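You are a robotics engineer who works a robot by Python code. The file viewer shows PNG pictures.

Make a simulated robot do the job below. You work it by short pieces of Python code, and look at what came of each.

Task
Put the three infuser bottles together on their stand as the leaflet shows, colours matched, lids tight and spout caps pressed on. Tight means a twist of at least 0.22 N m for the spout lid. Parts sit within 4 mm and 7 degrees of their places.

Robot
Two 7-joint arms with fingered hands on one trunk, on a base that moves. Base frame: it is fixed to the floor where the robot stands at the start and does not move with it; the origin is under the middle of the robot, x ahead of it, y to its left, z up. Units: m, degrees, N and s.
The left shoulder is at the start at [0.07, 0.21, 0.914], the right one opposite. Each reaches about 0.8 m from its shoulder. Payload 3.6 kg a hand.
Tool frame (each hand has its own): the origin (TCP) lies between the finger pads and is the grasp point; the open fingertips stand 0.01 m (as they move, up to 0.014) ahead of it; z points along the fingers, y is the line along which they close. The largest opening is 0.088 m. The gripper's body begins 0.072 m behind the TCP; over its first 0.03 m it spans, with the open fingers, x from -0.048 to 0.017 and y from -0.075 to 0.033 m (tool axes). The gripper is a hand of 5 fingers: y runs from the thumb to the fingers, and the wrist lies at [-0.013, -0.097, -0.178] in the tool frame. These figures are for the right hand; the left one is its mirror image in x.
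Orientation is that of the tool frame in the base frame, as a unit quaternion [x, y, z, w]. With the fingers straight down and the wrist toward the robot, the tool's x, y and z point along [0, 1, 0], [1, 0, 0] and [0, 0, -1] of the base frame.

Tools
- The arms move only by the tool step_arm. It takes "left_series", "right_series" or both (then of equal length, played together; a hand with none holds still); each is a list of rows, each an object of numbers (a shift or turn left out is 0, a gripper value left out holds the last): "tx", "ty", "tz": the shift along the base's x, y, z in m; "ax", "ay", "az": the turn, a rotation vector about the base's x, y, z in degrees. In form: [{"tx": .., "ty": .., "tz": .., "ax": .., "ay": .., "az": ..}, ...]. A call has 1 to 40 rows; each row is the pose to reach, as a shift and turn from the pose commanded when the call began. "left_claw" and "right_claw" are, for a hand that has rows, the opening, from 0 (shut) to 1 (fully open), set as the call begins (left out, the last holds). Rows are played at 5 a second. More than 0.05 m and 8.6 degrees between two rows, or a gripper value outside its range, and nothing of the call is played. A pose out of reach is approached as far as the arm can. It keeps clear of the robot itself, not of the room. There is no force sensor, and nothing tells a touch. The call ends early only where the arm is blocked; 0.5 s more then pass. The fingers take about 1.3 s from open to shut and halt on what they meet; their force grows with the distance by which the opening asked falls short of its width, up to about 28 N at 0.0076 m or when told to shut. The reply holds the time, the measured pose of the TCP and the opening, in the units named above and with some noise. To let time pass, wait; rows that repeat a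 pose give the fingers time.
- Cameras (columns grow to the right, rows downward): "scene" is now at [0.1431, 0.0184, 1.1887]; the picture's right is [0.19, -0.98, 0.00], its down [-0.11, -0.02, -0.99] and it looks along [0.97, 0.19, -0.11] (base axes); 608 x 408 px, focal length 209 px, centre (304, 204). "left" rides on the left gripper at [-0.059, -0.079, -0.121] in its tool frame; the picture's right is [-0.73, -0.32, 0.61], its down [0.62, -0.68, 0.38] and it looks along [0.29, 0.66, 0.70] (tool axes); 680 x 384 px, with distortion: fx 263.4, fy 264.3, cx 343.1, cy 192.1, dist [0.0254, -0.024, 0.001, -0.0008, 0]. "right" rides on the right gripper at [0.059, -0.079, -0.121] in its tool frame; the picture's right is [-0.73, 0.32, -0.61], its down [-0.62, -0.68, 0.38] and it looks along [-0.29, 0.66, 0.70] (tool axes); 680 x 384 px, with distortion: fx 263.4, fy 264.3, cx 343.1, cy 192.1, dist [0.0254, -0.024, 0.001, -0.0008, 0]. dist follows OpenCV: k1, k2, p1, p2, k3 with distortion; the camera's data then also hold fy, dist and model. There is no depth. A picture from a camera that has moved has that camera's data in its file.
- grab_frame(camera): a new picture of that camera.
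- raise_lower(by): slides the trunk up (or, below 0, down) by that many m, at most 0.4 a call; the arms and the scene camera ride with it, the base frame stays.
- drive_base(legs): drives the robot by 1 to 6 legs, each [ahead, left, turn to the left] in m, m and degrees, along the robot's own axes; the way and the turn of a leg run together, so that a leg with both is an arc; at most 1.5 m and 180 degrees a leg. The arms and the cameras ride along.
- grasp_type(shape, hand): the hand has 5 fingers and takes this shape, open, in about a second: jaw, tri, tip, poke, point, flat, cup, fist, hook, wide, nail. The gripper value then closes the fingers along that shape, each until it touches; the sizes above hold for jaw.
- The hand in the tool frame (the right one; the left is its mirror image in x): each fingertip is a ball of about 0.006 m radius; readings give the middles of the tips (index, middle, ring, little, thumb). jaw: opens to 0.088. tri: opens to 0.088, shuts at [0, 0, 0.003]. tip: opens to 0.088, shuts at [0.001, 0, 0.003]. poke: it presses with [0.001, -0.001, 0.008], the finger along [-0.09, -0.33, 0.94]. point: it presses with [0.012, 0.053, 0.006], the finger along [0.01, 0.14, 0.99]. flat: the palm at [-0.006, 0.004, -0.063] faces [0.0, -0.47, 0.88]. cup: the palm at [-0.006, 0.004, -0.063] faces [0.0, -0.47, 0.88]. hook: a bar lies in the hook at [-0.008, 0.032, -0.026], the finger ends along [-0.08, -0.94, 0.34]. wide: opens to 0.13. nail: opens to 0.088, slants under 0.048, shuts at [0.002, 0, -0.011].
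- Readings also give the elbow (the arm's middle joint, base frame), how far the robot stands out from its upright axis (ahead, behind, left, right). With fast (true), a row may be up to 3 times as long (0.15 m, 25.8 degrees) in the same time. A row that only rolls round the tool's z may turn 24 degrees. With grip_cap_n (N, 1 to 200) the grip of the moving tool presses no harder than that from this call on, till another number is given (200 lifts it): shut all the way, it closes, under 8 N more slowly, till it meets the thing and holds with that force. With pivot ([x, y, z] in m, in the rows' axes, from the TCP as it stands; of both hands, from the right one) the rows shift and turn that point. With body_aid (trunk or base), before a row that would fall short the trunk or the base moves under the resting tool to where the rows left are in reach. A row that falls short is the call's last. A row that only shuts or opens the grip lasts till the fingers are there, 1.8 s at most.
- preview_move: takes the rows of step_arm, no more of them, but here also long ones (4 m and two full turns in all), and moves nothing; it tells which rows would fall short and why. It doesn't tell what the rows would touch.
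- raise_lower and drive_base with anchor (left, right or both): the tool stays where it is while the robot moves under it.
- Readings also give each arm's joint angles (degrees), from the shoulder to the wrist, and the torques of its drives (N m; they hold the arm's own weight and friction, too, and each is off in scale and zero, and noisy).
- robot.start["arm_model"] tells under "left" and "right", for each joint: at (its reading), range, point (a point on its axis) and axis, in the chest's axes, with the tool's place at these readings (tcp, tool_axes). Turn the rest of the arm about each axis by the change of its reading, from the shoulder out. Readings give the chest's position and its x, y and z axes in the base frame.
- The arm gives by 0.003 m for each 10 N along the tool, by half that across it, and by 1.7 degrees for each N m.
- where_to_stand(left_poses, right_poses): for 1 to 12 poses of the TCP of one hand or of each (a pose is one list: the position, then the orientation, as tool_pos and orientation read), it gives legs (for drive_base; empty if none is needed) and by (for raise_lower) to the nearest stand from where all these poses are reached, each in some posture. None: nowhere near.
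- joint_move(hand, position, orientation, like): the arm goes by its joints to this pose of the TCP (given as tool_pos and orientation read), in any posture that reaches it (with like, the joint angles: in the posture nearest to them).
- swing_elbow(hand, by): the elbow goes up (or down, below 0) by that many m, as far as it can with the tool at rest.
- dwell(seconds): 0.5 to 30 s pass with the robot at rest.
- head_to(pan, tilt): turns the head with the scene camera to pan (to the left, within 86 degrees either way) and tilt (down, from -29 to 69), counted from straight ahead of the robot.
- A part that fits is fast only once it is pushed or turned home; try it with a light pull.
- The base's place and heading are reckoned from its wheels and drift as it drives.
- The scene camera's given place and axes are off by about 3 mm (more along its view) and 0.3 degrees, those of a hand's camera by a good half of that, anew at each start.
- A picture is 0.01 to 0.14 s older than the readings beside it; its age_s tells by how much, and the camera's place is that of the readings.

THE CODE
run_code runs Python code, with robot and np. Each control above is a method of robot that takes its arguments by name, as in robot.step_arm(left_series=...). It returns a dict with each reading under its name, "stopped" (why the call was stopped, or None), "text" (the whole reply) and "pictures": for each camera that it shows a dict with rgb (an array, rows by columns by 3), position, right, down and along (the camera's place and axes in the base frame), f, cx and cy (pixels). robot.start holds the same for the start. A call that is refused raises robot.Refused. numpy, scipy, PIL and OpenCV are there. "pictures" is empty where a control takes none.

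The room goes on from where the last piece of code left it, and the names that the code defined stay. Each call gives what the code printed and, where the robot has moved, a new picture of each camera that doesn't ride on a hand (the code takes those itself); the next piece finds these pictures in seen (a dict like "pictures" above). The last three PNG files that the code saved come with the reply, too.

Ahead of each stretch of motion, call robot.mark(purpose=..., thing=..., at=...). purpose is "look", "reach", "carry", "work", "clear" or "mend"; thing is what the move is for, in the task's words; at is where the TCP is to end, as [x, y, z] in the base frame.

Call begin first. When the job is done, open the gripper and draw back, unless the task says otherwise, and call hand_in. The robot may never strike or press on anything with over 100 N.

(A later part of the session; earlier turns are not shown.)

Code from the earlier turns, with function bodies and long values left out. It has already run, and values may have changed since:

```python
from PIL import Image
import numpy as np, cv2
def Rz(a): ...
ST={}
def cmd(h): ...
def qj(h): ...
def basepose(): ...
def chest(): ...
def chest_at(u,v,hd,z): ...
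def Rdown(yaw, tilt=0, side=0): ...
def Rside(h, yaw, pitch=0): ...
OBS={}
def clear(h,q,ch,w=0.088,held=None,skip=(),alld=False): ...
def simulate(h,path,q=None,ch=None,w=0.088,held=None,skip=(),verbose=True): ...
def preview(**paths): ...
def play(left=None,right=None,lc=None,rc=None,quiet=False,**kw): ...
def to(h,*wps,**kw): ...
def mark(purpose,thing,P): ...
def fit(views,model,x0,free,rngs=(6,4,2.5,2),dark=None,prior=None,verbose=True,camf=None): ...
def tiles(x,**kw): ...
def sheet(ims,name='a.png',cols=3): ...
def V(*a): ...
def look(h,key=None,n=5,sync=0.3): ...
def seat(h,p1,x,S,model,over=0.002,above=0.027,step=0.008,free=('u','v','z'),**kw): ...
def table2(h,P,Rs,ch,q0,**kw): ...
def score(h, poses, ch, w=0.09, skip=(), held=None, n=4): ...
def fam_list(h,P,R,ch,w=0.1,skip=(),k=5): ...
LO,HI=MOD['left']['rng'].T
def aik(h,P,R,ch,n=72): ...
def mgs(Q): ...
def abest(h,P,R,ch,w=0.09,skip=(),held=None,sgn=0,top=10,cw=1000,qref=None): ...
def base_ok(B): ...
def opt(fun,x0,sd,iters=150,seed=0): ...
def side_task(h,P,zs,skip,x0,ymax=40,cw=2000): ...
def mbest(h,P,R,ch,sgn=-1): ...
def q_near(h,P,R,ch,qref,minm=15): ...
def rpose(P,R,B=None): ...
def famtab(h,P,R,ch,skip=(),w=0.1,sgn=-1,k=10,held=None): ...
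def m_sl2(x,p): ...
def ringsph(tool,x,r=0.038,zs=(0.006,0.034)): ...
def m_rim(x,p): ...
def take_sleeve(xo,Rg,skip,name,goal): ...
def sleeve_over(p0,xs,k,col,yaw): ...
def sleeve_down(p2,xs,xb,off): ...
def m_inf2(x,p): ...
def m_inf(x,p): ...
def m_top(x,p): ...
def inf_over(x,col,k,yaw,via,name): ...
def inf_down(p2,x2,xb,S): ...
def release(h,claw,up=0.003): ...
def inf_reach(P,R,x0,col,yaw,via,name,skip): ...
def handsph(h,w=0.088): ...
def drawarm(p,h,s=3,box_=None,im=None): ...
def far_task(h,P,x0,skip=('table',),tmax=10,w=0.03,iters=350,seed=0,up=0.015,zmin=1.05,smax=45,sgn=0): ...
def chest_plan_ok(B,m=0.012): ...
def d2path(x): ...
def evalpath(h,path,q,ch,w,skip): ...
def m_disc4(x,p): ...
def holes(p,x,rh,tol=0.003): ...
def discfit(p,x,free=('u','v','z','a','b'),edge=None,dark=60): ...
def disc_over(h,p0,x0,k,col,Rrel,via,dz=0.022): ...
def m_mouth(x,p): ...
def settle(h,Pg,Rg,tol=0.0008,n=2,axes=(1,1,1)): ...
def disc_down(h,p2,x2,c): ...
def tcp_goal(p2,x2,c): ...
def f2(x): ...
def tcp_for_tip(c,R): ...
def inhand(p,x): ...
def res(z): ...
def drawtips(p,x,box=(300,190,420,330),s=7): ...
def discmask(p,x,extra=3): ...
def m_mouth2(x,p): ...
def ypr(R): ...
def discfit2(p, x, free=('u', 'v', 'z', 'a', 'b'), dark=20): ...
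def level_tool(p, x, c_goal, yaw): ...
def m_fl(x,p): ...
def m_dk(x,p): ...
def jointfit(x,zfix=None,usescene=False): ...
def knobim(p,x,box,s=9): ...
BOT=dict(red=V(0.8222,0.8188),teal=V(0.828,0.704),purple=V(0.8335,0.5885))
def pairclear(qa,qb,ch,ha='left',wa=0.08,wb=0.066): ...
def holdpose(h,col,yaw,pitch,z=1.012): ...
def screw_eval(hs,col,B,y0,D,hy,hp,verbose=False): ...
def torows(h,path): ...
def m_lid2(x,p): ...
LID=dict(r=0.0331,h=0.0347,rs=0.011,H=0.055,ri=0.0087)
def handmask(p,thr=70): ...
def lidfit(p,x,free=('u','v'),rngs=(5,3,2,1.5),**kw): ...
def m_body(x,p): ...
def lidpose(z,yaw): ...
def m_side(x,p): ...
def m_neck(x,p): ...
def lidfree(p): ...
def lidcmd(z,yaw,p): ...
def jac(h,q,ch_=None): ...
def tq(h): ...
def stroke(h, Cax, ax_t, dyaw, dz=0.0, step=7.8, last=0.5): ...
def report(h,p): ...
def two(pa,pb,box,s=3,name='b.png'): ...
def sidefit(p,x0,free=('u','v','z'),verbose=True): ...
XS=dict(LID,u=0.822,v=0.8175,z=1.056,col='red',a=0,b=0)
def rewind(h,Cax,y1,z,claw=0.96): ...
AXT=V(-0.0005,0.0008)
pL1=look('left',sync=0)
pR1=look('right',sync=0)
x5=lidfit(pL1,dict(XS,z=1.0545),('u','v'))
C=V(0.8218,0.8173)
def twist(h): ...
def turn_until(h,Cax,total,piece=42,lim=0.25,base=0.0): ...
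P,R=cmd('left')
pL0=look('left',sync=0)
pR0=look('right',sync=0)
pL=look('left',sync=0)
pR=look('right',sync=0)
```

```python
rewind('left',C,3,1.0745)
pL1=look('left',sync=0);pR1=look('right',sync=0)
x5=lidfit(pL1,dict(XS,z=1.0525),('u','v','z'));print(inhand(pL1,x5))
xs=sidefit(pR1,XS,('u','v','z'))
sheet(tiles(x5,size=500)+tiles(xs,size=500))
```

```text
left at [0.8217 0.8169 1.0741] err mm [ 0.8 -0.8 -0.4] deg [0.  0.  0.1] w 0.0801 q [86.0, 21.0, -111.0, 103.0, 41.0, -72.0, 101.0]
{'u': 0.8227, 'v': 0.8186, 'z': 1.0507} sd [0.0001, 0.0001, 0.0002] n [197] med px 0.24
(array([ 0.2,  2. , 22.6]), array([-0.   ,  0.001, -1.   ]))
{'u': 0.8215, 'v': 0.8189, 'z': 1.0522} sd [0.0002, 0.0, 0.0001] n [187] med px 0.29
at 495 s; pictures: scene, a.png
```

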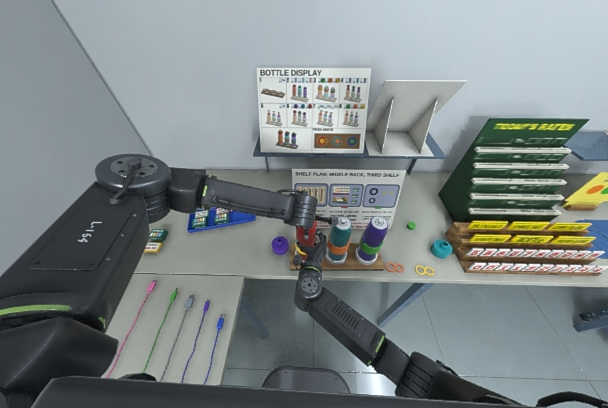

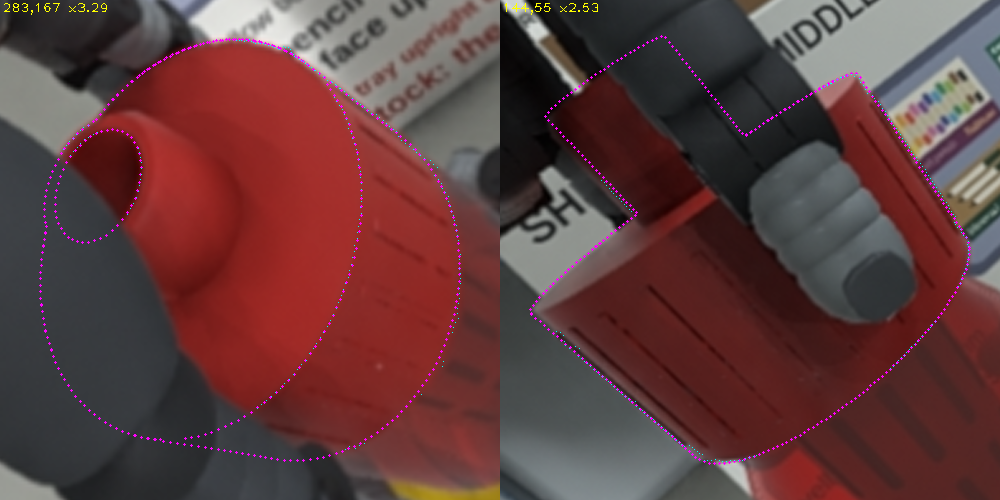

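```python
C=V(0.8222,0.8180)
P,R=cmd('left');play(left=[(P,R)],lc=0,grip_cap_n=12,quiet=True)
pL0=look('left',sync=0);pR0=look('right',sync=0);report('left',pL0)
print(turn_until('left',C,126))
pL=look('left',sync=0);pR=look('right',sync=0)
two(pR0,pR,(130,50,390,310));two(pL0,pL,(290,170,440,320),4,'a.png')
```

```text
yaw [ 2.9 -0.1  0. ] lag deg [ 0.05  0.07 -0.11] mm [-0.5  0.6 -1.3] z 1.0732 w 0.0617 tq [10.55  0.52  5.4   0.38 -0.51 -0.09  0.04] [ 5.6  -3.45  0.78  5.08 -0.67 -0.22  0.1 ]
42 k7 0.80 yaw [-38.9   0.    0.2] lag deg [ 0.14 -0.18  0.09] mm [-1.3  0.3 -0.3] z 1.0738 w 0.0615 tq [10.96  0.17  5.97 -0.03 -0.24  0.77 -0.05] [ 5.29 -3.89  0.13  5.29 -0.6  -0.42  0.05]
84 k7 0.80 yaw [-81.1  -0.2  -0.4] lag deg [ 0.12  0.43 -0.08] mm [-2.  -0.   0.2] z 1.0739 w 0.0589 tq [11.27 -1.33  6.91  0.62  0.28  1.07 -0.01] [ 6.13 -4.95 -0.25  4.97 -0.57 -0.76 -0.06]
126 k7 0.80 yaw [-122.8    0.4    0.1] lag deg [-0.35  0.14  0.18] mm [-0.1  0.7  0.4] z 1.0736 w 0.06 tq [11.6  -2.2   5.65  1.47  1.02 -0.06 -0.04] [ 6.83 -4.39  0.39  5.56 -0.77 -0.98 -0.06]
(126, False)
at 502 s; pictures: scene, b.png, a.png
```

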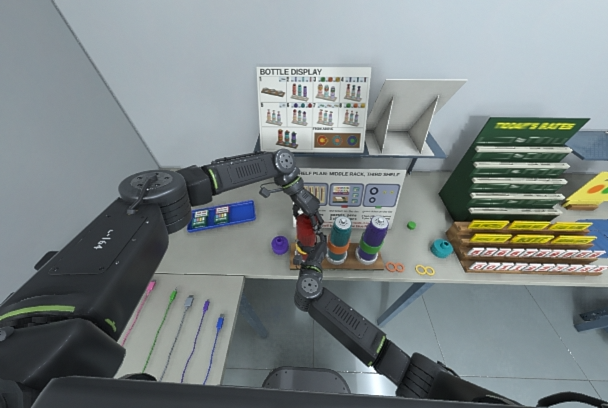

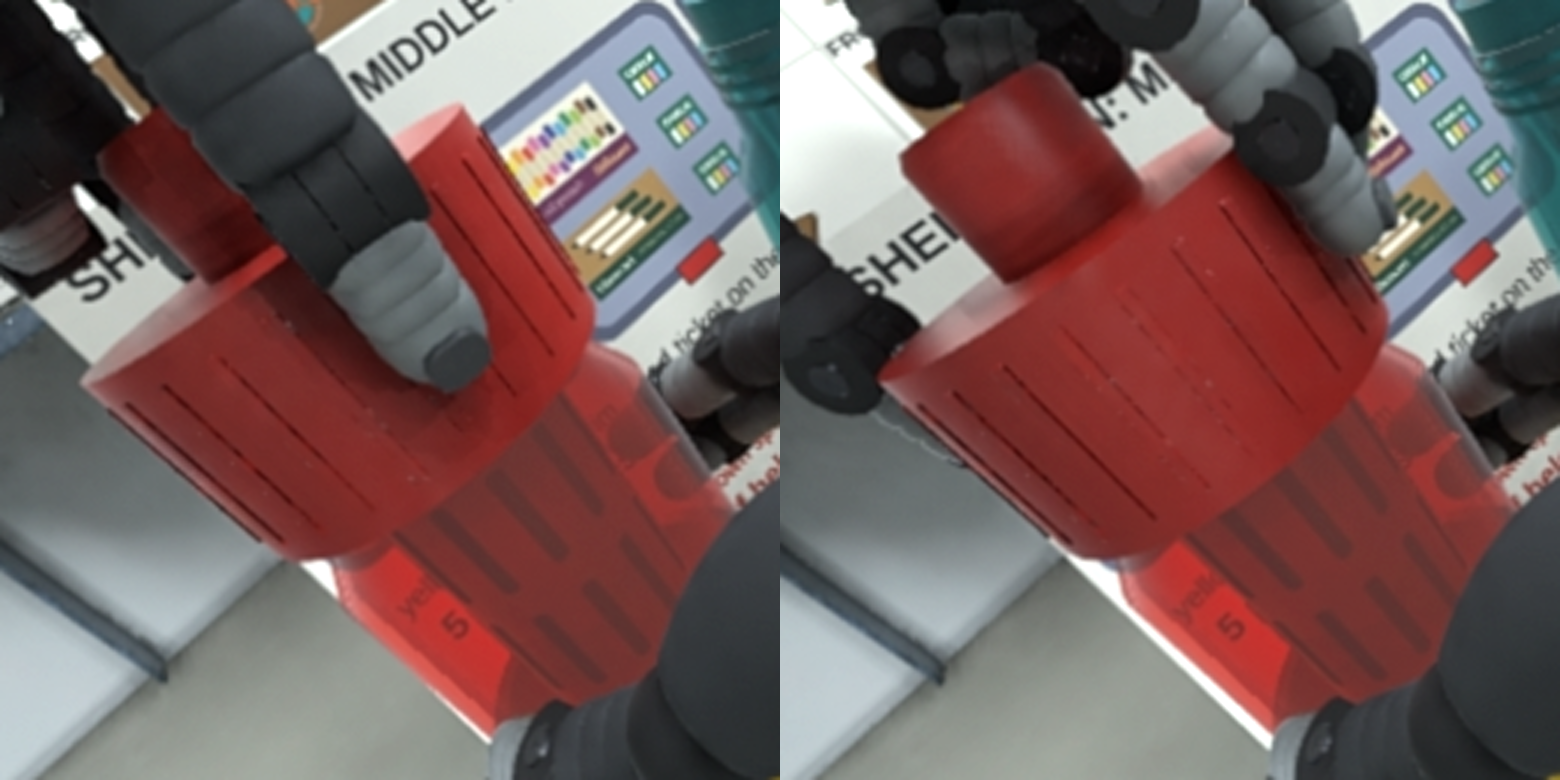

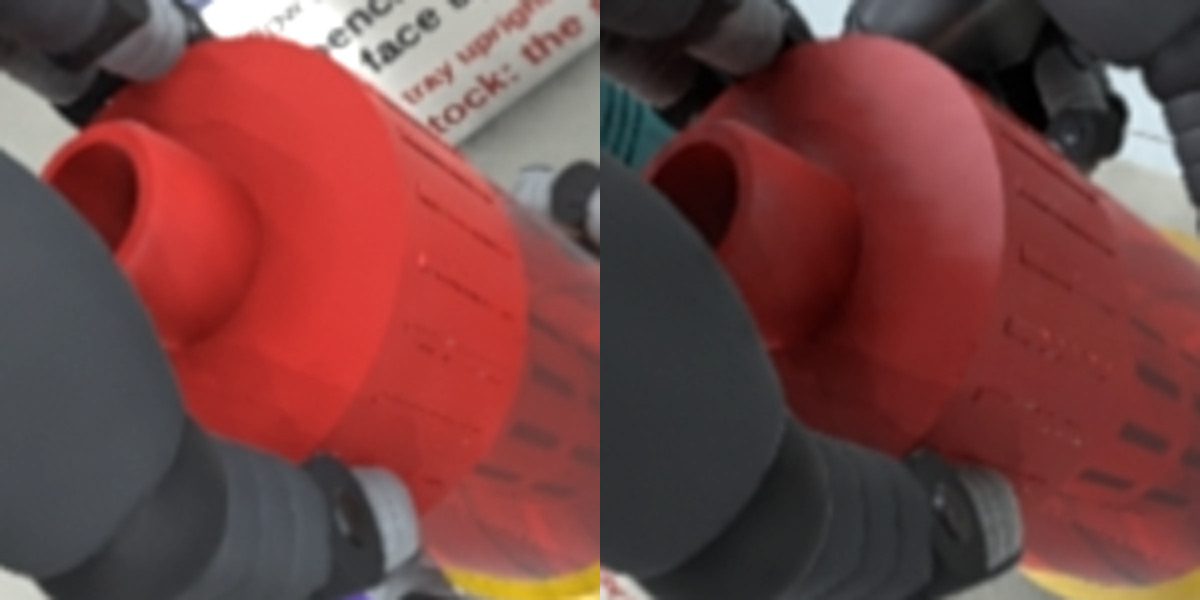

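```python
tl,tr=tq('left'),tq('right')
P,R=cmd('left');play(left=[(P,R)],lc=0.96,quiet=True);tl0,tr0=tq('left'),tq('right')
def wrench(h,dt):
    J=jac(h,qj(h));sg=V(0.7,0.7,0.5,0.5,0.08,0.08,0.04);A=-J.T/sg[:,None];pr=np.diag([1/10.]*3+[1/0.3,1/0.3,1/2.])
    w=np.linalg.lstsq(np.vstack([A,pr]),np.r_[dt/sg,np.zeros(6)],rcond=None)[0];return w.round(2)
print('dL',(tl-tl0).round(2),wrench('left',tl-tl0),'\ndR',(tr-tr0).round(2),wrench('right',tr-tr0))
def rewind(h,Cax,y1,z,claw=0.96):
    P,R=cmd(h)
    if ST[h+'_width']<0.072: play(**{h:[(P,R)],h[0]+'c':claw},quiet=True)
    y0=ypr(R)[0];ax=V(AXT[0]*(1 if h=='left' else -1),AXT[1],0)
    wps=[(V(Cax[0],Cax[1],z)-Rdown(y)@ax,Rdown(y)) for y in np.linspace(y0,y1,7)[1:]]
    play(**{h:to(h,*wps,ang=12)},fast=True)
rewind('left',C,3,1.0735)
pL1=look('left',sync=0);pR2=look('right',sync=0)
x5=lidfit(pL1,dict(XS,z=1.0505),('u','v','z'));print(inhand(pL1,x5))
xs=sidefit(pR2,dict(XS,z=1.051),('u','v','z'))
two(pR1,pR2,(130,50,390,310))
```

```text
dL [-0.05 -2.4   0.78  1.23  0.67 -0.08 -0.07] [ 1.74  3.21 -1.22 -0.06 -0.03  0.18] 
dR [ 0.81 -1.18 -0.8   0.56  0.03 -0.91 -0.1 ] [-2.09 -2.63 -0.03 -0.02 -0.07 -0.41]
left at [0.8197 0.8176 1.074 ] err mm [-1.7 -0.8  0.5] deg [ 0.  0. -0.] w 0.0858 q [86.0, 21.0, -110.0, 102.0, 41.0, -72.0, 100.0]
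{'u': 0.822, 'v': 0.8174, 'z': 1.0513} sd [0.0002, 0.0001, 0.0002] n [202] med px 0.29
(array([-0.1,  1.9, 23.1]), array([-0.   , -0.002, -1.   ]))
{'u': 0.8219, 'v': 0.8189, 'z': 1.0526} sd [0.0001, 0.0001, 0.0001] n [200] med px 0.44
at 507 s; pictures: scene, b.png
```

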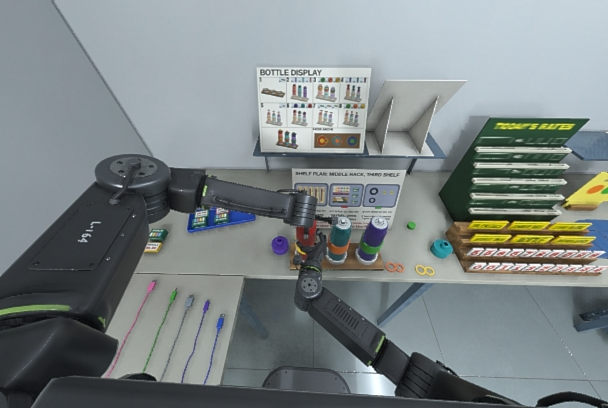

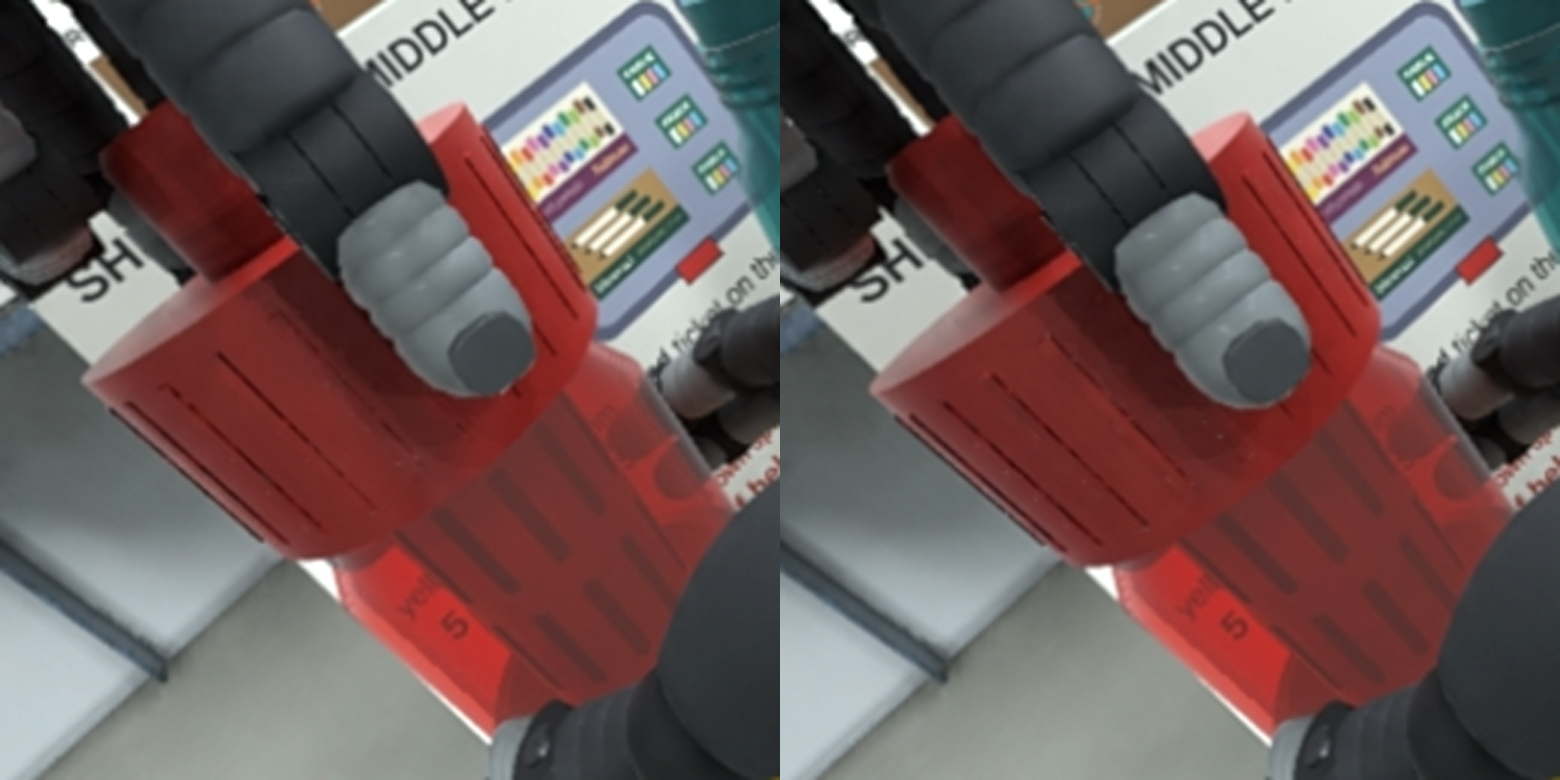

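```python
C=V(0.8218,0.8176)
P,R=cmd('left');play(left=[(P,R)],lc=0,grip_cap_n=12,quiet=True)
pL0=look('left',sync=0);pR0=look('right',sync=0);report('left',pL0)
print(turn_until('left',C,126,piece=32))
pL=look('left',sync=0);pR=look('right',sync=0)
two(pR0,pR,(130,50,390,310));two(pL0,pL,(290,170,440,320),4,'a.png')
```

```text
yaw [ 3.  -0.1  0.1] lag deg [ 0.05  0.15 -0.  ] mm [-1.2 -0.8  0.7] z 1.0742 w 0.0714 tq [10.23  0.06  5.45  0.52 -0.3  -0.15  0.01] [ 7.11 -3.98  1.32  5.21 -0.71 -0.24  0.13]
32 k7 0.80 yaw [-29.   -0.1  -0.1] lag deg [-0.03  0.08  0.01] mm [-1.3  0.3 -0. ] z 1.0732 w 0.0618 tq [10.82  0.12  5.78 -0.17 -0.31  0.55 -0.07] [ 6.29 -4.58  0.41  4.82 -0.71 -0.4   0.09]
64 k7 0.80 yaw [-60.9   0.1   0.2] lag deg [-0.02 -0.22  0.07] mm [-0.8 -0.  -0.7] z 1.0722 w 0.0635 tq [11.2  -0.06  6.21 -0.09  0.03  1.3   0.01] [ 5.9  -4.43  0.13  5.63 -0.7  -0.69  0.04]
96 k7 0.80 yaw [-92.8   0.2  -0.1] lag deg [-0.2   0.12  0.17] mm [-2.6  0.4  0.5] z 1.0731 w 0.0639 tq [11.76 -1.06  6.13  1.68  0.69  0.68  0.05] [ 6.42 -4.46  0.31  5.45 -0.67 -0.92 -0.03]
126 k7 0.80 yaw [-122.8    0.2    0.3] lag deg [-0.38 -0.12  0.16] mm [-1.   0.5  0.3] z 1.0726 w 0.064 tq [11.68 -1.89  6.12  1.44  0.96 -0.08 -0.05] [ 7.1  -5.17  0.1   4.97 -0.68 -0.9   0.02]
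(126, False)
at 516 s; pictures: scene, b.png, a.png
```

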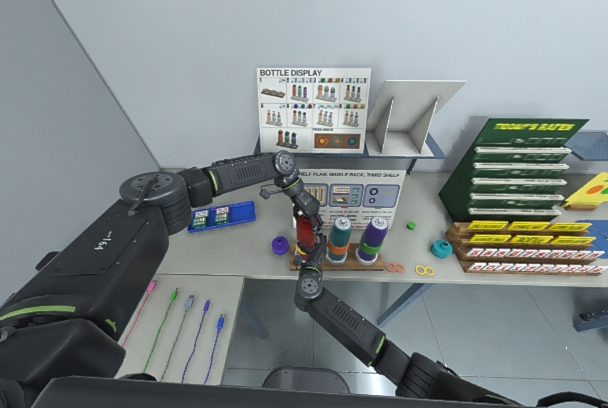

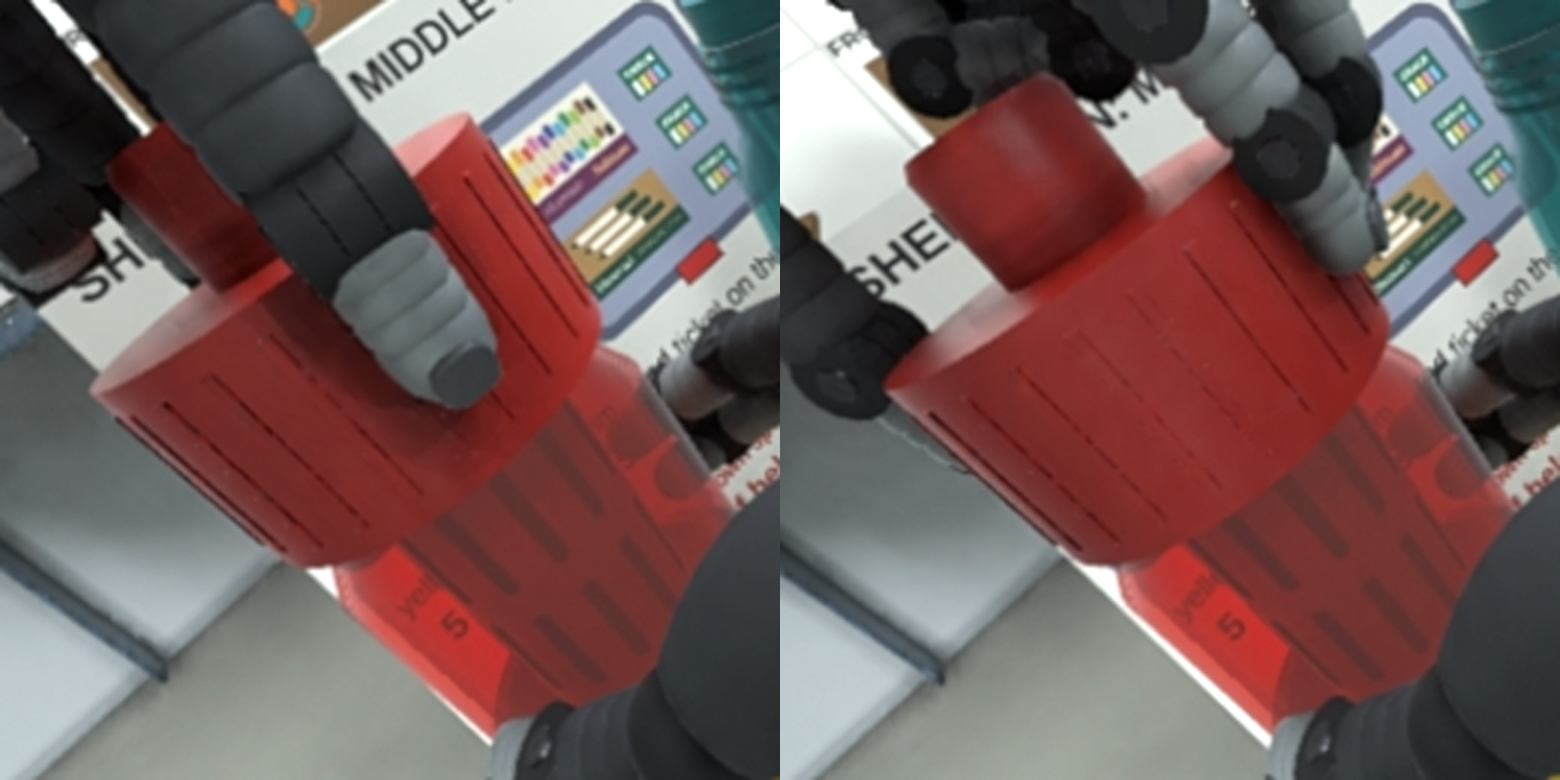

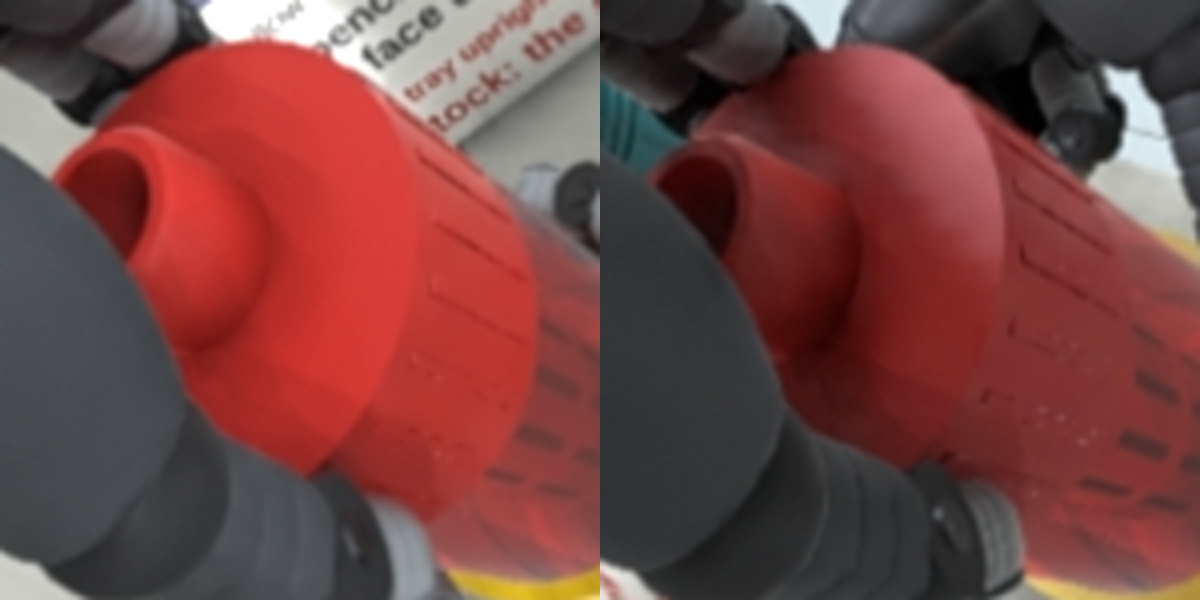

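```python
rewind('left',C,3,1.0725)
pL1=look('left',sync=0);pR3=look('right',sync=0)
x5=lidfit(pL1,dict(XS,z=1.0495),('u','v','z'));print(inhand(pL1,x5))
two(pR2,pR3,(130,50,390,310),name='c.png')
P,R=cmd('left');play(left=[(P,R)],lc=0,grip_cap_n=15,quiet=True);print(ST['left_fingertips'])
pL0=look('left',sync=0);pR0=look('right',sync=0);report('left',pL0)
print(turn_until('left',C,126,piece=32));print(ST['left_fingertips'])
pL=look('left',sync=0);pR=look('right',sync=0)
two(pR0,pR,(130,50,390,310));two(pL0,pL,(290,170,440,320),4,'a.png')
```

```text
left at [0.8189 0.8191 1.0738] err mm [-2.   1.1  1.3] deg [ 0.1 -0.1  0.2] w 0.0813 q [85.0, 21.0, -111.0, 102.0, 41.0, -72.0, 101.0]
{'u': 0.8221, 'v': 0.8184, 'z': 1.0504} sd [0.0002, 0.0001, 0.0002] n [197] med px 0.31
(array([-0.5,  2.5, 22.7]), array([-0.001,  0.002, -1.   ]))
[[-0.0079, 0.0384, 0.0031], [0.0065, 0.037, 0.0028], [0.0207, -0.0056, -0.0512], [0.0303, -0.0058, -0.0565], [0.0001, -0.0333, 0.0036]]
yaw [3.1 0.  0. ] lag deg [ 0.03 -0.04  0.08] mm [-1.3  0.5  0.6] z 1.0731 w 0.0595 tq [ 9.86 -0.06  5.32  0.35 -0.2  -0.22 -0.07] [ 6.49 -3.47  1.64  4.94 -0.8  -0.04  0.09]
32 k7 0.80 yaw [-29.1  -0.1   0. ] lag deg [ 0.04  0.05 -0.07] mm [-1.5  1.  -0.6] z 1.0716 w 0.0586 tq [10.96 -0.13  5.78  0.67 -0.19  0.75  0.05] [ 6.03 -4.82  0.65  5.16 -0.77 -0.56  0.06]
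64 k7 0.80 yaw [-61.2  -0.    0. ] lag deg [ 0.03  0.02 -0.15] mm [-0.3 -0.2 -0.2] z 1.0717 w 0.0556 tq [11.27 -0.46  6.14  0.14  0.15  0.96 -0.02] [ 6.76 -3.83  0.55  5.01 -0.6  -0.45  0.11]
96 k7 0.80 yaw [-92.8   0.1   0.2] lag deg [-0.15 -0.21  0.2 ] mm [-0.5  1.2  0.4] z 1.072 w 0.0556 tq [10.75 -1.36  6.11  1.52  0.63  0.25 -0.05] [ 6.99 -5.03  0.71  5.35 -0.76 -0.72  0.06]
126 k7 0.79 yaw [-122.     0.4   -0.1] lag deg [-0.3   0.33  1.05] mm [ 0.6 -0.3 -1.2] z 1.0701 w 0.0582 tq [10.73 -2.31  5.12  1.84  0.61 -0.49 -0.55] [ 7.16 -5.79  0.16  5.75 -0.86 -1.3   0.05]
(126, True)
[[-0.0061, 0.036, 0.0044], [0.0092, 0.0361, 0.0046], [0.0214, -0.004, -0.0553], [0.0309, -0.0053, -0.0591], [-0.0037, -0.0348, 0.0031]]
at 529 s; pictures: scene, c.png, b.png, a.png
```

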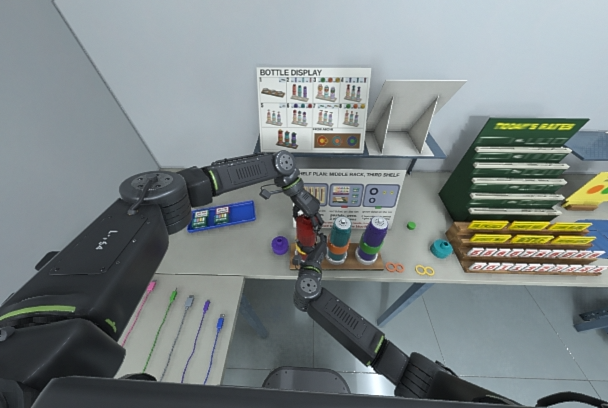

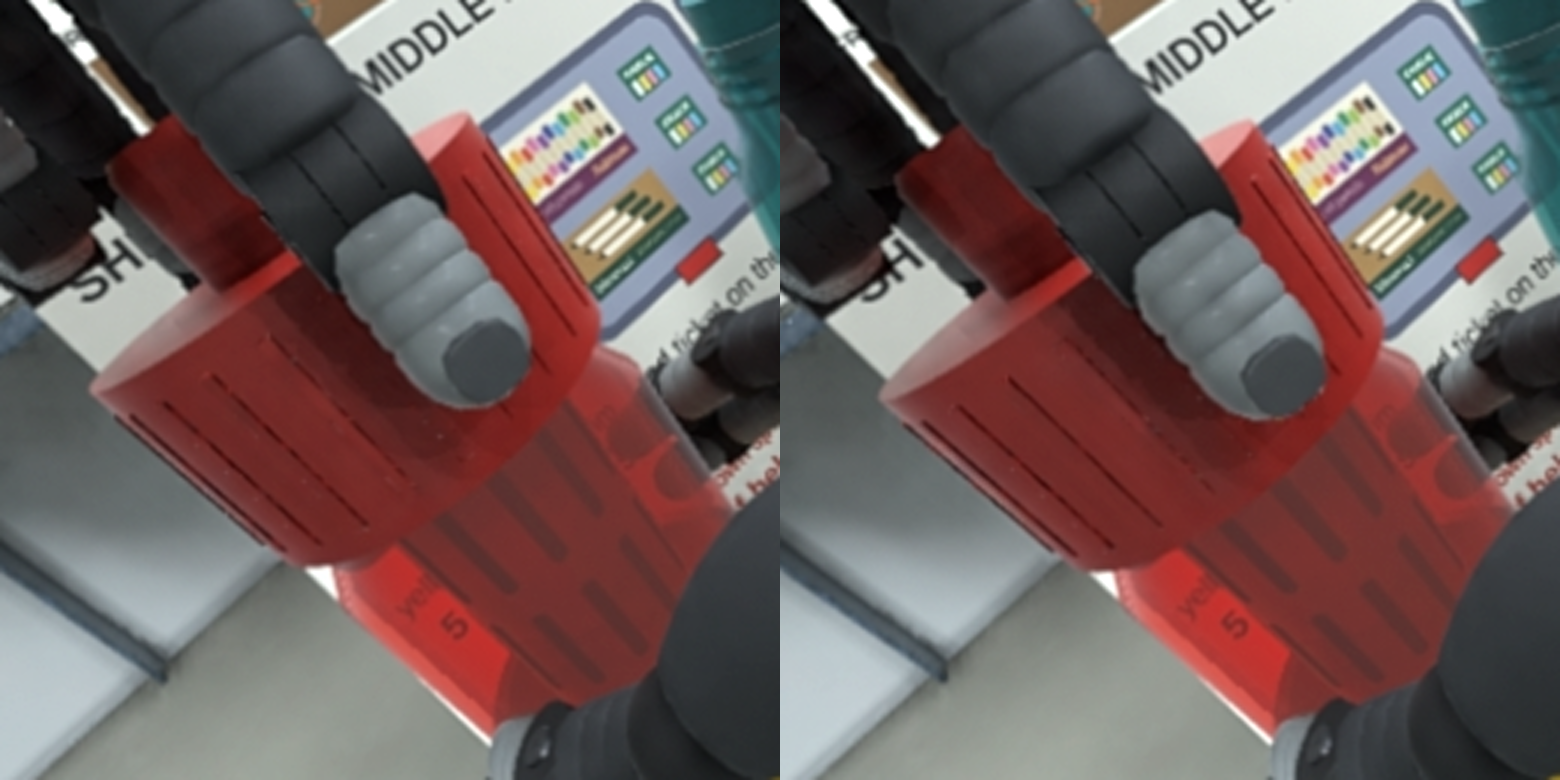

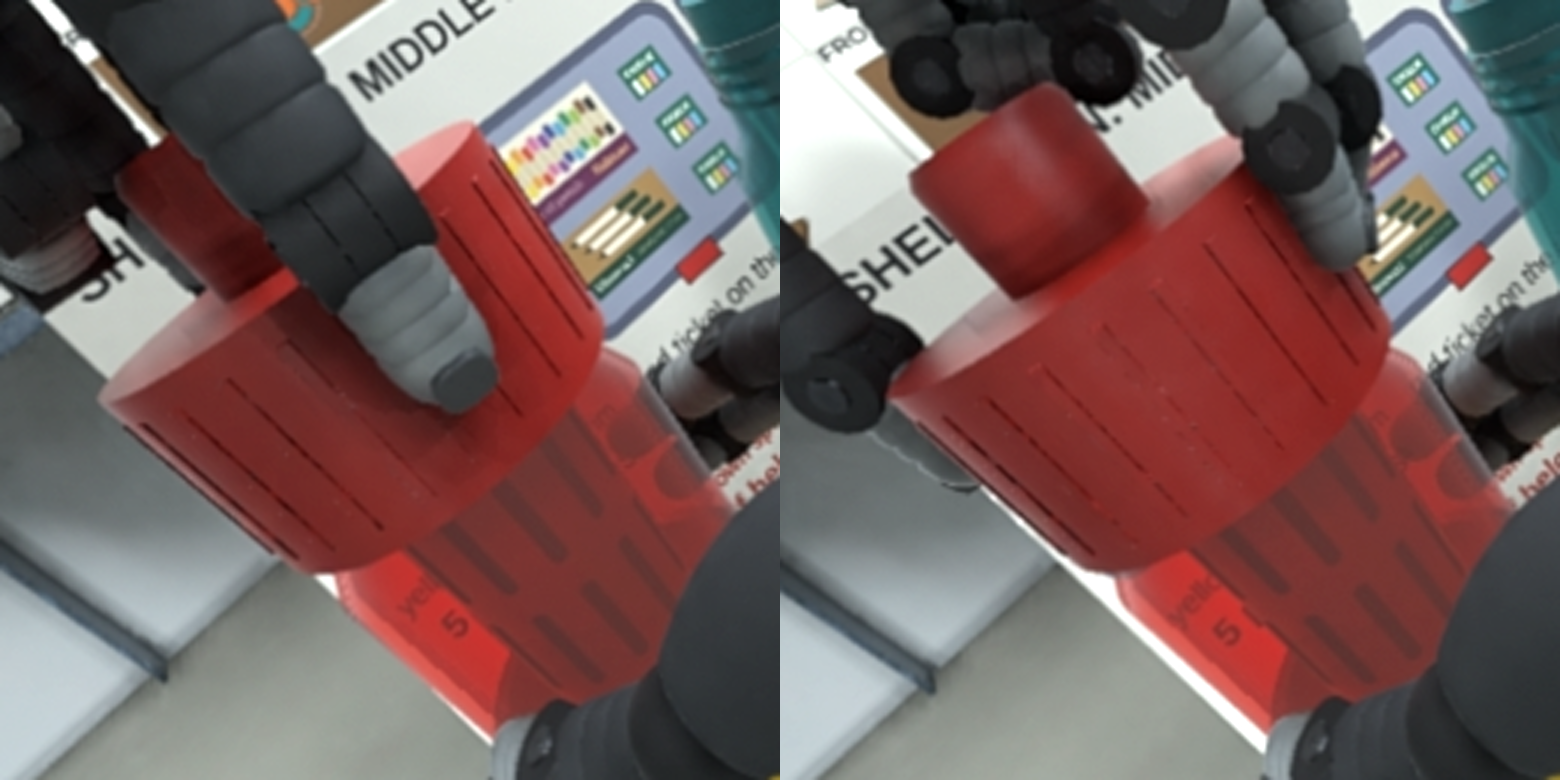

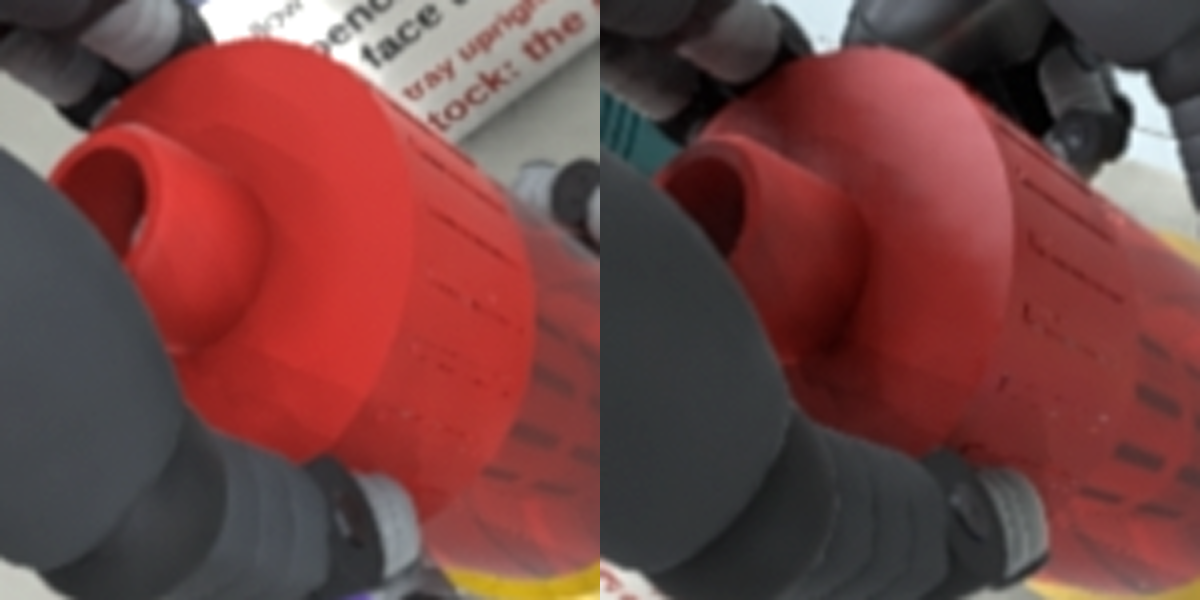

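```python
OBS['rbot']=('c',BOT['red'],0.0335,0.86,1.084);OBS['rspout']=('c',BOT['red'],0.012,1.08,1.104)
def yawrange(h,Pt,ch_,minm=9):
    ys=np.arange(-180,61,3.) if h=='left' else -np.arange(-180,61,3.);ok=[]
    for y in ys:
        Q=aik(h,Pt,Rdown(y),ch_,n=48);Q=Q[(Q[:,5]<0)&(Q[:,0]>40)] if len(Q) else Q
        ok.append(len(Q)>0 and np.minimum(Q-LO,HI-Q).min(1).max()>=minm and Q[0,3]>35)
    ok=np.array(ok);return (ys[ok].min(),ys[ok].max()) if ok.any() else None
print('red',yawrange('left',V(*BOT['red'],1.073),chest()))
for u in (0.32,0.36,0.40):
    for v in (0.52,0.56,0.60):
        B_=(u,v,0,1.39);ch_=chest_at(*B_);r=yawrange('left',V(*BOT['purple'],1.073),ch_)
        hs=[]
        for hy in (50,60,70,80):
            P,R=holdpose('right','purple',hy,18,1.005);hs.append(int(abest('right',P,R,ch_,w=0.08,skip=('pbot','psl'),sgn=1,top=5)[0]))
        print(B_,r,r[1]-r[0],hs)
```

```text
red (np.float64(-135.0), np.float64(51.0))
(0.32, 0.52, 0, 1.39) (np.float64(-135.0), np.float64(48.0)) 183.0 [30, 28, 26, 33]
(0.32, 0.56, 0, 1.39) (np.float64(-138.0), np.float64(51.0)) 189.0 [31, 27, 28, 35]
(0.32, 0.6, 0, 1.39) (np.float64(-135.0), np.float64(42.0)) 177.0 [30, 27, 31, 35]
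(0.36, 0.52, 0, 1.39) (np.float64(-150.0), np.float64(39.0)) 189.0 [25, 30, 27, 31]
(0.36, 0.56, 0, 1.39) (np.float64(-150.0), np.float64(48.0)) 198.0 [17, 29, 29, 35]
(0.36, 0.6, 0, 1.39) (np.float64(-147.0), np.float64(51.0)) 198.0 [31, 30, 32, 35]
(0.4, 0.52, 0, 1.39) (np.float64(-168.0), np.float64(30.0)) 198.0 [18, 31, 29, 31]
(0.4, 0.56, 0, 1.39) (np.float64(-165.0), np.float64(39.0)) 204.0 [21, 32, 31, 35]
(0.4, 0.6, 0, 1.39) (np.float64(-162.0), np.float64(48.0)) 210.0 [27, 33, 34, 35]
at 529 s; pictures: none, as the robot has not moved
```

```python
WP=(0.385,0.595,0.0)
P,R=cmd('left');mark('clear','red spout lid',P+[0,0,0.06])
Pr,Rr=cmd('right')
play(left=[(P,R)],lc=1.0,quiet=True);print(tq('left'),tq('right'))
play(right=[(Pr,Rr)],rc=0.93,quiet=True)
pRr=look('right',sync=0);xs=sidefit(pRr,dict(XS,z=1.049),('u','v','z'))
Pp=V(0.860,0.9224,0.8727);Rp=Rdown(-35)
pathL=to('left',(P+[0,0,0.055],Rz(8)@R),(V(0.85,0.915,1.125),Rdown(-75)),(Pp+[0,0.003,0.16],Rdown(-50)),(Pp+[0,0,0.085],Rp),rnd=1.0,step=0.04,ang=7.8)
n=len(pathL)
Pq,Rq=V(0.70,0.715,1.16),Rside('right',60,18)
pathR=to('right',(Pr-Rr[:,2]*0.035-Rr[:,1]*0.003+[0,0,0.015],Rr),(Pr-Rr[:,2]*0.06-Rr[:,1]*0.004+[0,0,0.07],Rr),(V(0.745,0.77,1.15),Rside('right',42,18)),(Pq,Rq),rnd=0.8,n=n)
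sL=simulate('left',pathL,w=0.088,skip=('plid',));sR=simulate('right',pathR,w=0.08,skip=('rsl',))
print([float(pairclear(a,b,chest(),'left',0.088,0.08)[0]) for a,b in zip(sL['qs'],sR['qs'])]);preview(left=pathL,right=pathR)
print([clear('right',q,chest(),0.08,skip=('rsl','CHEST'))[:2] for q in sR['qs']])
for t in np.linspace(0,1,5):
    Bt=np.array(basepose())*(1-t)+np.array(WP)*t;print(Bt.round(2),clear('right',sR['q'],chest_at(*Bt,1.39),0.08,skip=('CHEST',)))
```

```text
[11.75  0.1   5.    0.34  0.36 -0.03  0.01] [ 6.3  -4.08  1.12  5.16 -0.72 -0.18  0.11]
{'u': 0.8226, 'v': 0.8184, 'z': 1.0486} sd [0.0001, 0.0001, 0.0001] n [223] med px 0.40
left n 13 ikerr 0.0000 jmargin (12, 6, 0) clear [(0.011, 'rbot', 'tip', 0), (0.013, 'rspout', 'tip', 3), (0.03, 'tbot', 'tip', 0), (0.056, 'rsl', 'fing', 11)] q [76.0, 33.0, -119.0, 82.0, 48.0, -20.0, 48.0]
right n 13 ikerr 0.0000 jmargin (12, 4, 12) clear [(-0.009, 'CHEST', 'elbow', 3), (0.006, 'rbot', 'tip', 0), (0.014, 'tbot', 'fing', 1), (0.027, 'tsl', 'fing', 0)] q [-3.0, 51.0, -43.0, 142.0, 151.0, 47.0, -38.0]
[0.042, 0.058, 0.064, 0.062, 0.074, 0.098, 0.12, 0.146, 0.161, 0.16, 0.164, 0.174, 0.181]
preview: every row is in reach
left fingertips at the last pose, as now bent (base frame): [[1.267, 0.008, 0.955], [1.283, 0.009, 0.955], [1.285, 0.066, 1.004], [1.295, 0.069, 1.01], [1.256, 0.107, 0.957]]
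right fingertips at the last pose, as now bent (base frame): [[1.025, -0.026, 1.166], [1.02, -0.027, 1.151], [0.957, 0.009, 1.154], [0.948, 0.008, 1.146], [0.995, 0.064, 1.159]]
[(0.006, 'rbot'), (0.011, 'rbot'), (0.014, 'tbot'), (0.016, 'tbot'), (0.019, 'tbot'), (0.022, 'tbot'), (0.033, 'tbot'), (0.045, 'tbot'), (0.054, 'tbot'), (0.059, 'tbot'), (0.065, 'tbot'), (0.072, 'tbot'), (0.076, 'tbot')]
[0.3  0.8  0.14] (0.073, 'tbot', 'tip')
[0.32 0.75 0.11] (0.073, 'pbot', 'tip')
[0.34 0.7  0.07] (0.054, 'pbot', 'tip')
[0.36 0.65 0.04] (0.057, 'pbot', 'tip')
[0.38 0.6  0.  ] (0.083, 'pbot', 'tip')
at 538 s; pictures: scene
```

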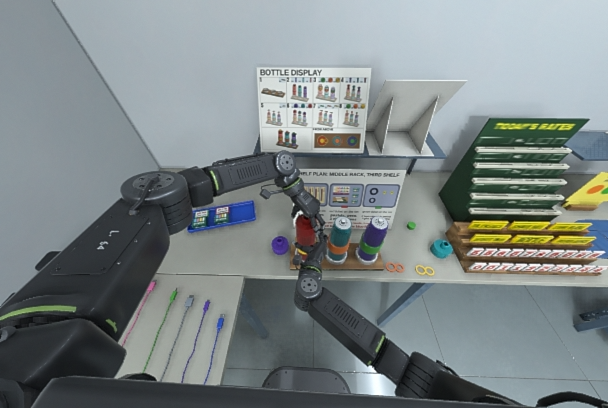

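```python
Pq,Rq=V(0.725,0.745,1.14),Rside('right',55,20)
pathR=to('right',(Pr-Rr[:,2]*0.035-Rr[:,1]*0.003+[0,0,0.015],Rr),(Pr-Rr[:,2]*0.06-Rr[:,1]*0.004+[0,0,0.07],Rr),(Pq,Rq),rnd=0.8,n=n)
sR=simulate('right',pathR,w=0.08,skip=('rsl','CHEST'))
print(min(clear('right',sR['q'],chest_at(*(np.array(basepose())*(1-t)+np.array(WP)*t),1.39),0.08,skip=('CHEST',)) for t in np.linspace(0,1,9)))
assert sR['clear']>0.004
mark('reach','purple spout lid',Pp)
play(left=pathL,right=pathR)
p=look('left');xl=lidfit(p,dict(LID,u=0.860,v=0.9224,z=0.85,col='purple'),rngs=(8,4,2,1.5))
sheet(tiles(xl,size=450));Image.fromarray(p['rgb']).resize((1360,768),Image.BICUBIC).save('b.png')
```

```text
right n 13 ikerr 0.0000 jmargin (15, 5, 12) clear [(0.006, 'rbot', 'tip', 0), (0.014, 'tbot', 'fing', 1), (0.027, 'tsl', 'fing', 0), (0.047, 'rspout', 'tip', 3)] q [2.0, 39.0, -49.0, 136.0, 149.0, 54.0, -43.0]
(0.032, 'pbot', 'tip')
left at [0.8573 0.9223 0.9568] err mm [-2.7 -0.1 -0.9] deg [-0.1  0.1 -0.3] w 0.0812 q [72.0, 36.0, -112.0, 82.0, 50.0, -23.0, 41.0]
right at [0.7241 0.7443 1.141 ] err mm [-0.9 -0.7  1. ] deg [ 0.1 -0.   0.1] w 0.0792 q [4.0, 40.0, -50.0, 136.0, 149.0, 55.0, -42.0]
{'u': 0.8585, 'v': 0.9227} sd [0.0001, 0.0001] n [396] med px 0.23
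at 543 s; pictures: scene, a.png, b.png
```

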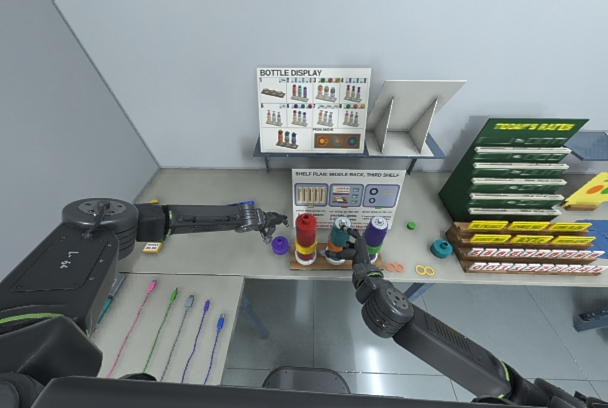

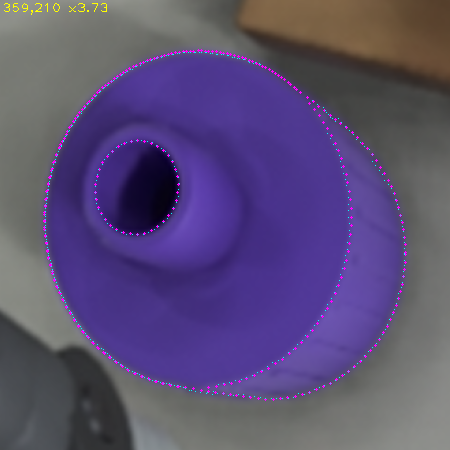

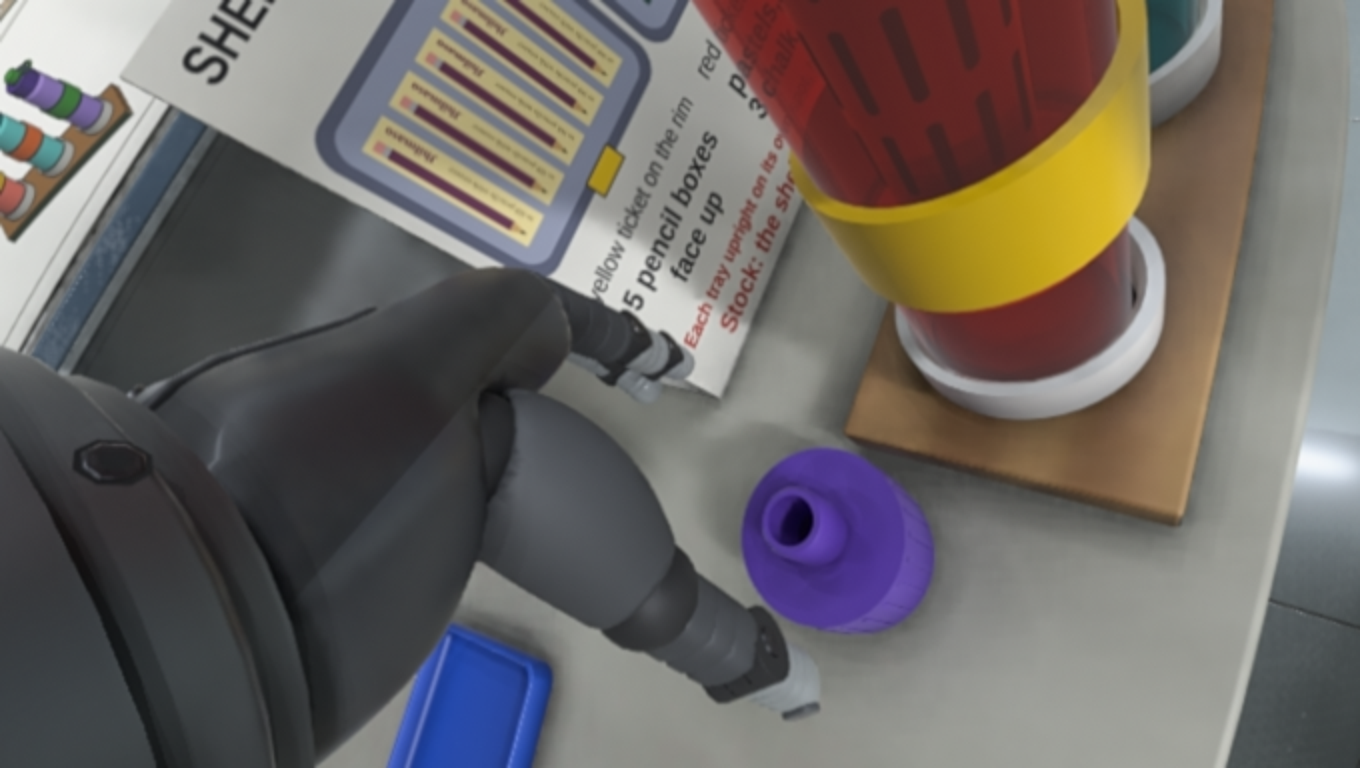

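```python
Pp=V(xl['u'],xl['v'],0.8727)
for yw in (-35,-25,-15):
    Rp=Rdown(yw);path=to('left',(Pp+[0,0,0.04],Rp),(Pp,Rp),rnd=0.5,step=0.028);s=simulate('left',path,w=0.088,skip=('plid',));preview(left=path)
```

```text
left n 5 ikerr 0.0000 jmargin (33, 3, 4) clear [(0.018, 'stand', 'tip', 4), (0.043, 'table', 'tip', 4), (0.052, 'rsl', 'palm', 2), (0.054, 'board', 'tip', 4)] q [63.0, 26.0, -114.0, 64.0, 49.0, -13.0, 40.0]
preview: every row is in reach
left fingertips at the last pose, as now bent (base frame): [[1.266, 0.008, 0.871], [1.282, 0.01, 0.871], [1.284, 0.067, 0.919], [1.294, 0.07, 0.925], [1.255, 0.107, 0.872]]
left n 5 ikerr 0.0000 jmargin (37, 3, 0) clear [(0.026, 'stand', 'tip', 4), (0.043, 'table', 'tip', 4), (0.049, 'rbot', 'cam', 3), (0.049, 'rsl', 'cam', 4)] q [57.0, 28.0, -104.0, 67.0, 33.0, -23.0, 55.0]
preview: every row is in reach
left fingertips at the last pose, as now bent (base frame): [[1.275, 0.009, 0.871], [1.29, 0.013, 0.871], [1.282, 0.07, 0.919], [1.291, 0.075, 0.926], [1.247, 0.105, 0.872]]
left n 6 ikerr 0.0000 jmargin (37, 3, 0) clear [(0.032, 'rbot', 'cam', 4), (0.033, 'rsl', 'cam', 5), (0.034, 'stand', 'tip', 5), (0.043, 'table', 'tip', 5)] q [54.0, 28.0, -99.0, 69.0, 24.0, -32.0, 67.0]
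preview: every row is in reach
left fingertips at the last pose, as now bent (base frame): [[1.283, 0.012, 0.871], [1.298, 0.018, 0.871], [1.28, 0.073, 0.919], [1.288, 0.079, 0.925], [1.239, 0.101, 0.872]]
at 545 s; pictures: scene
```

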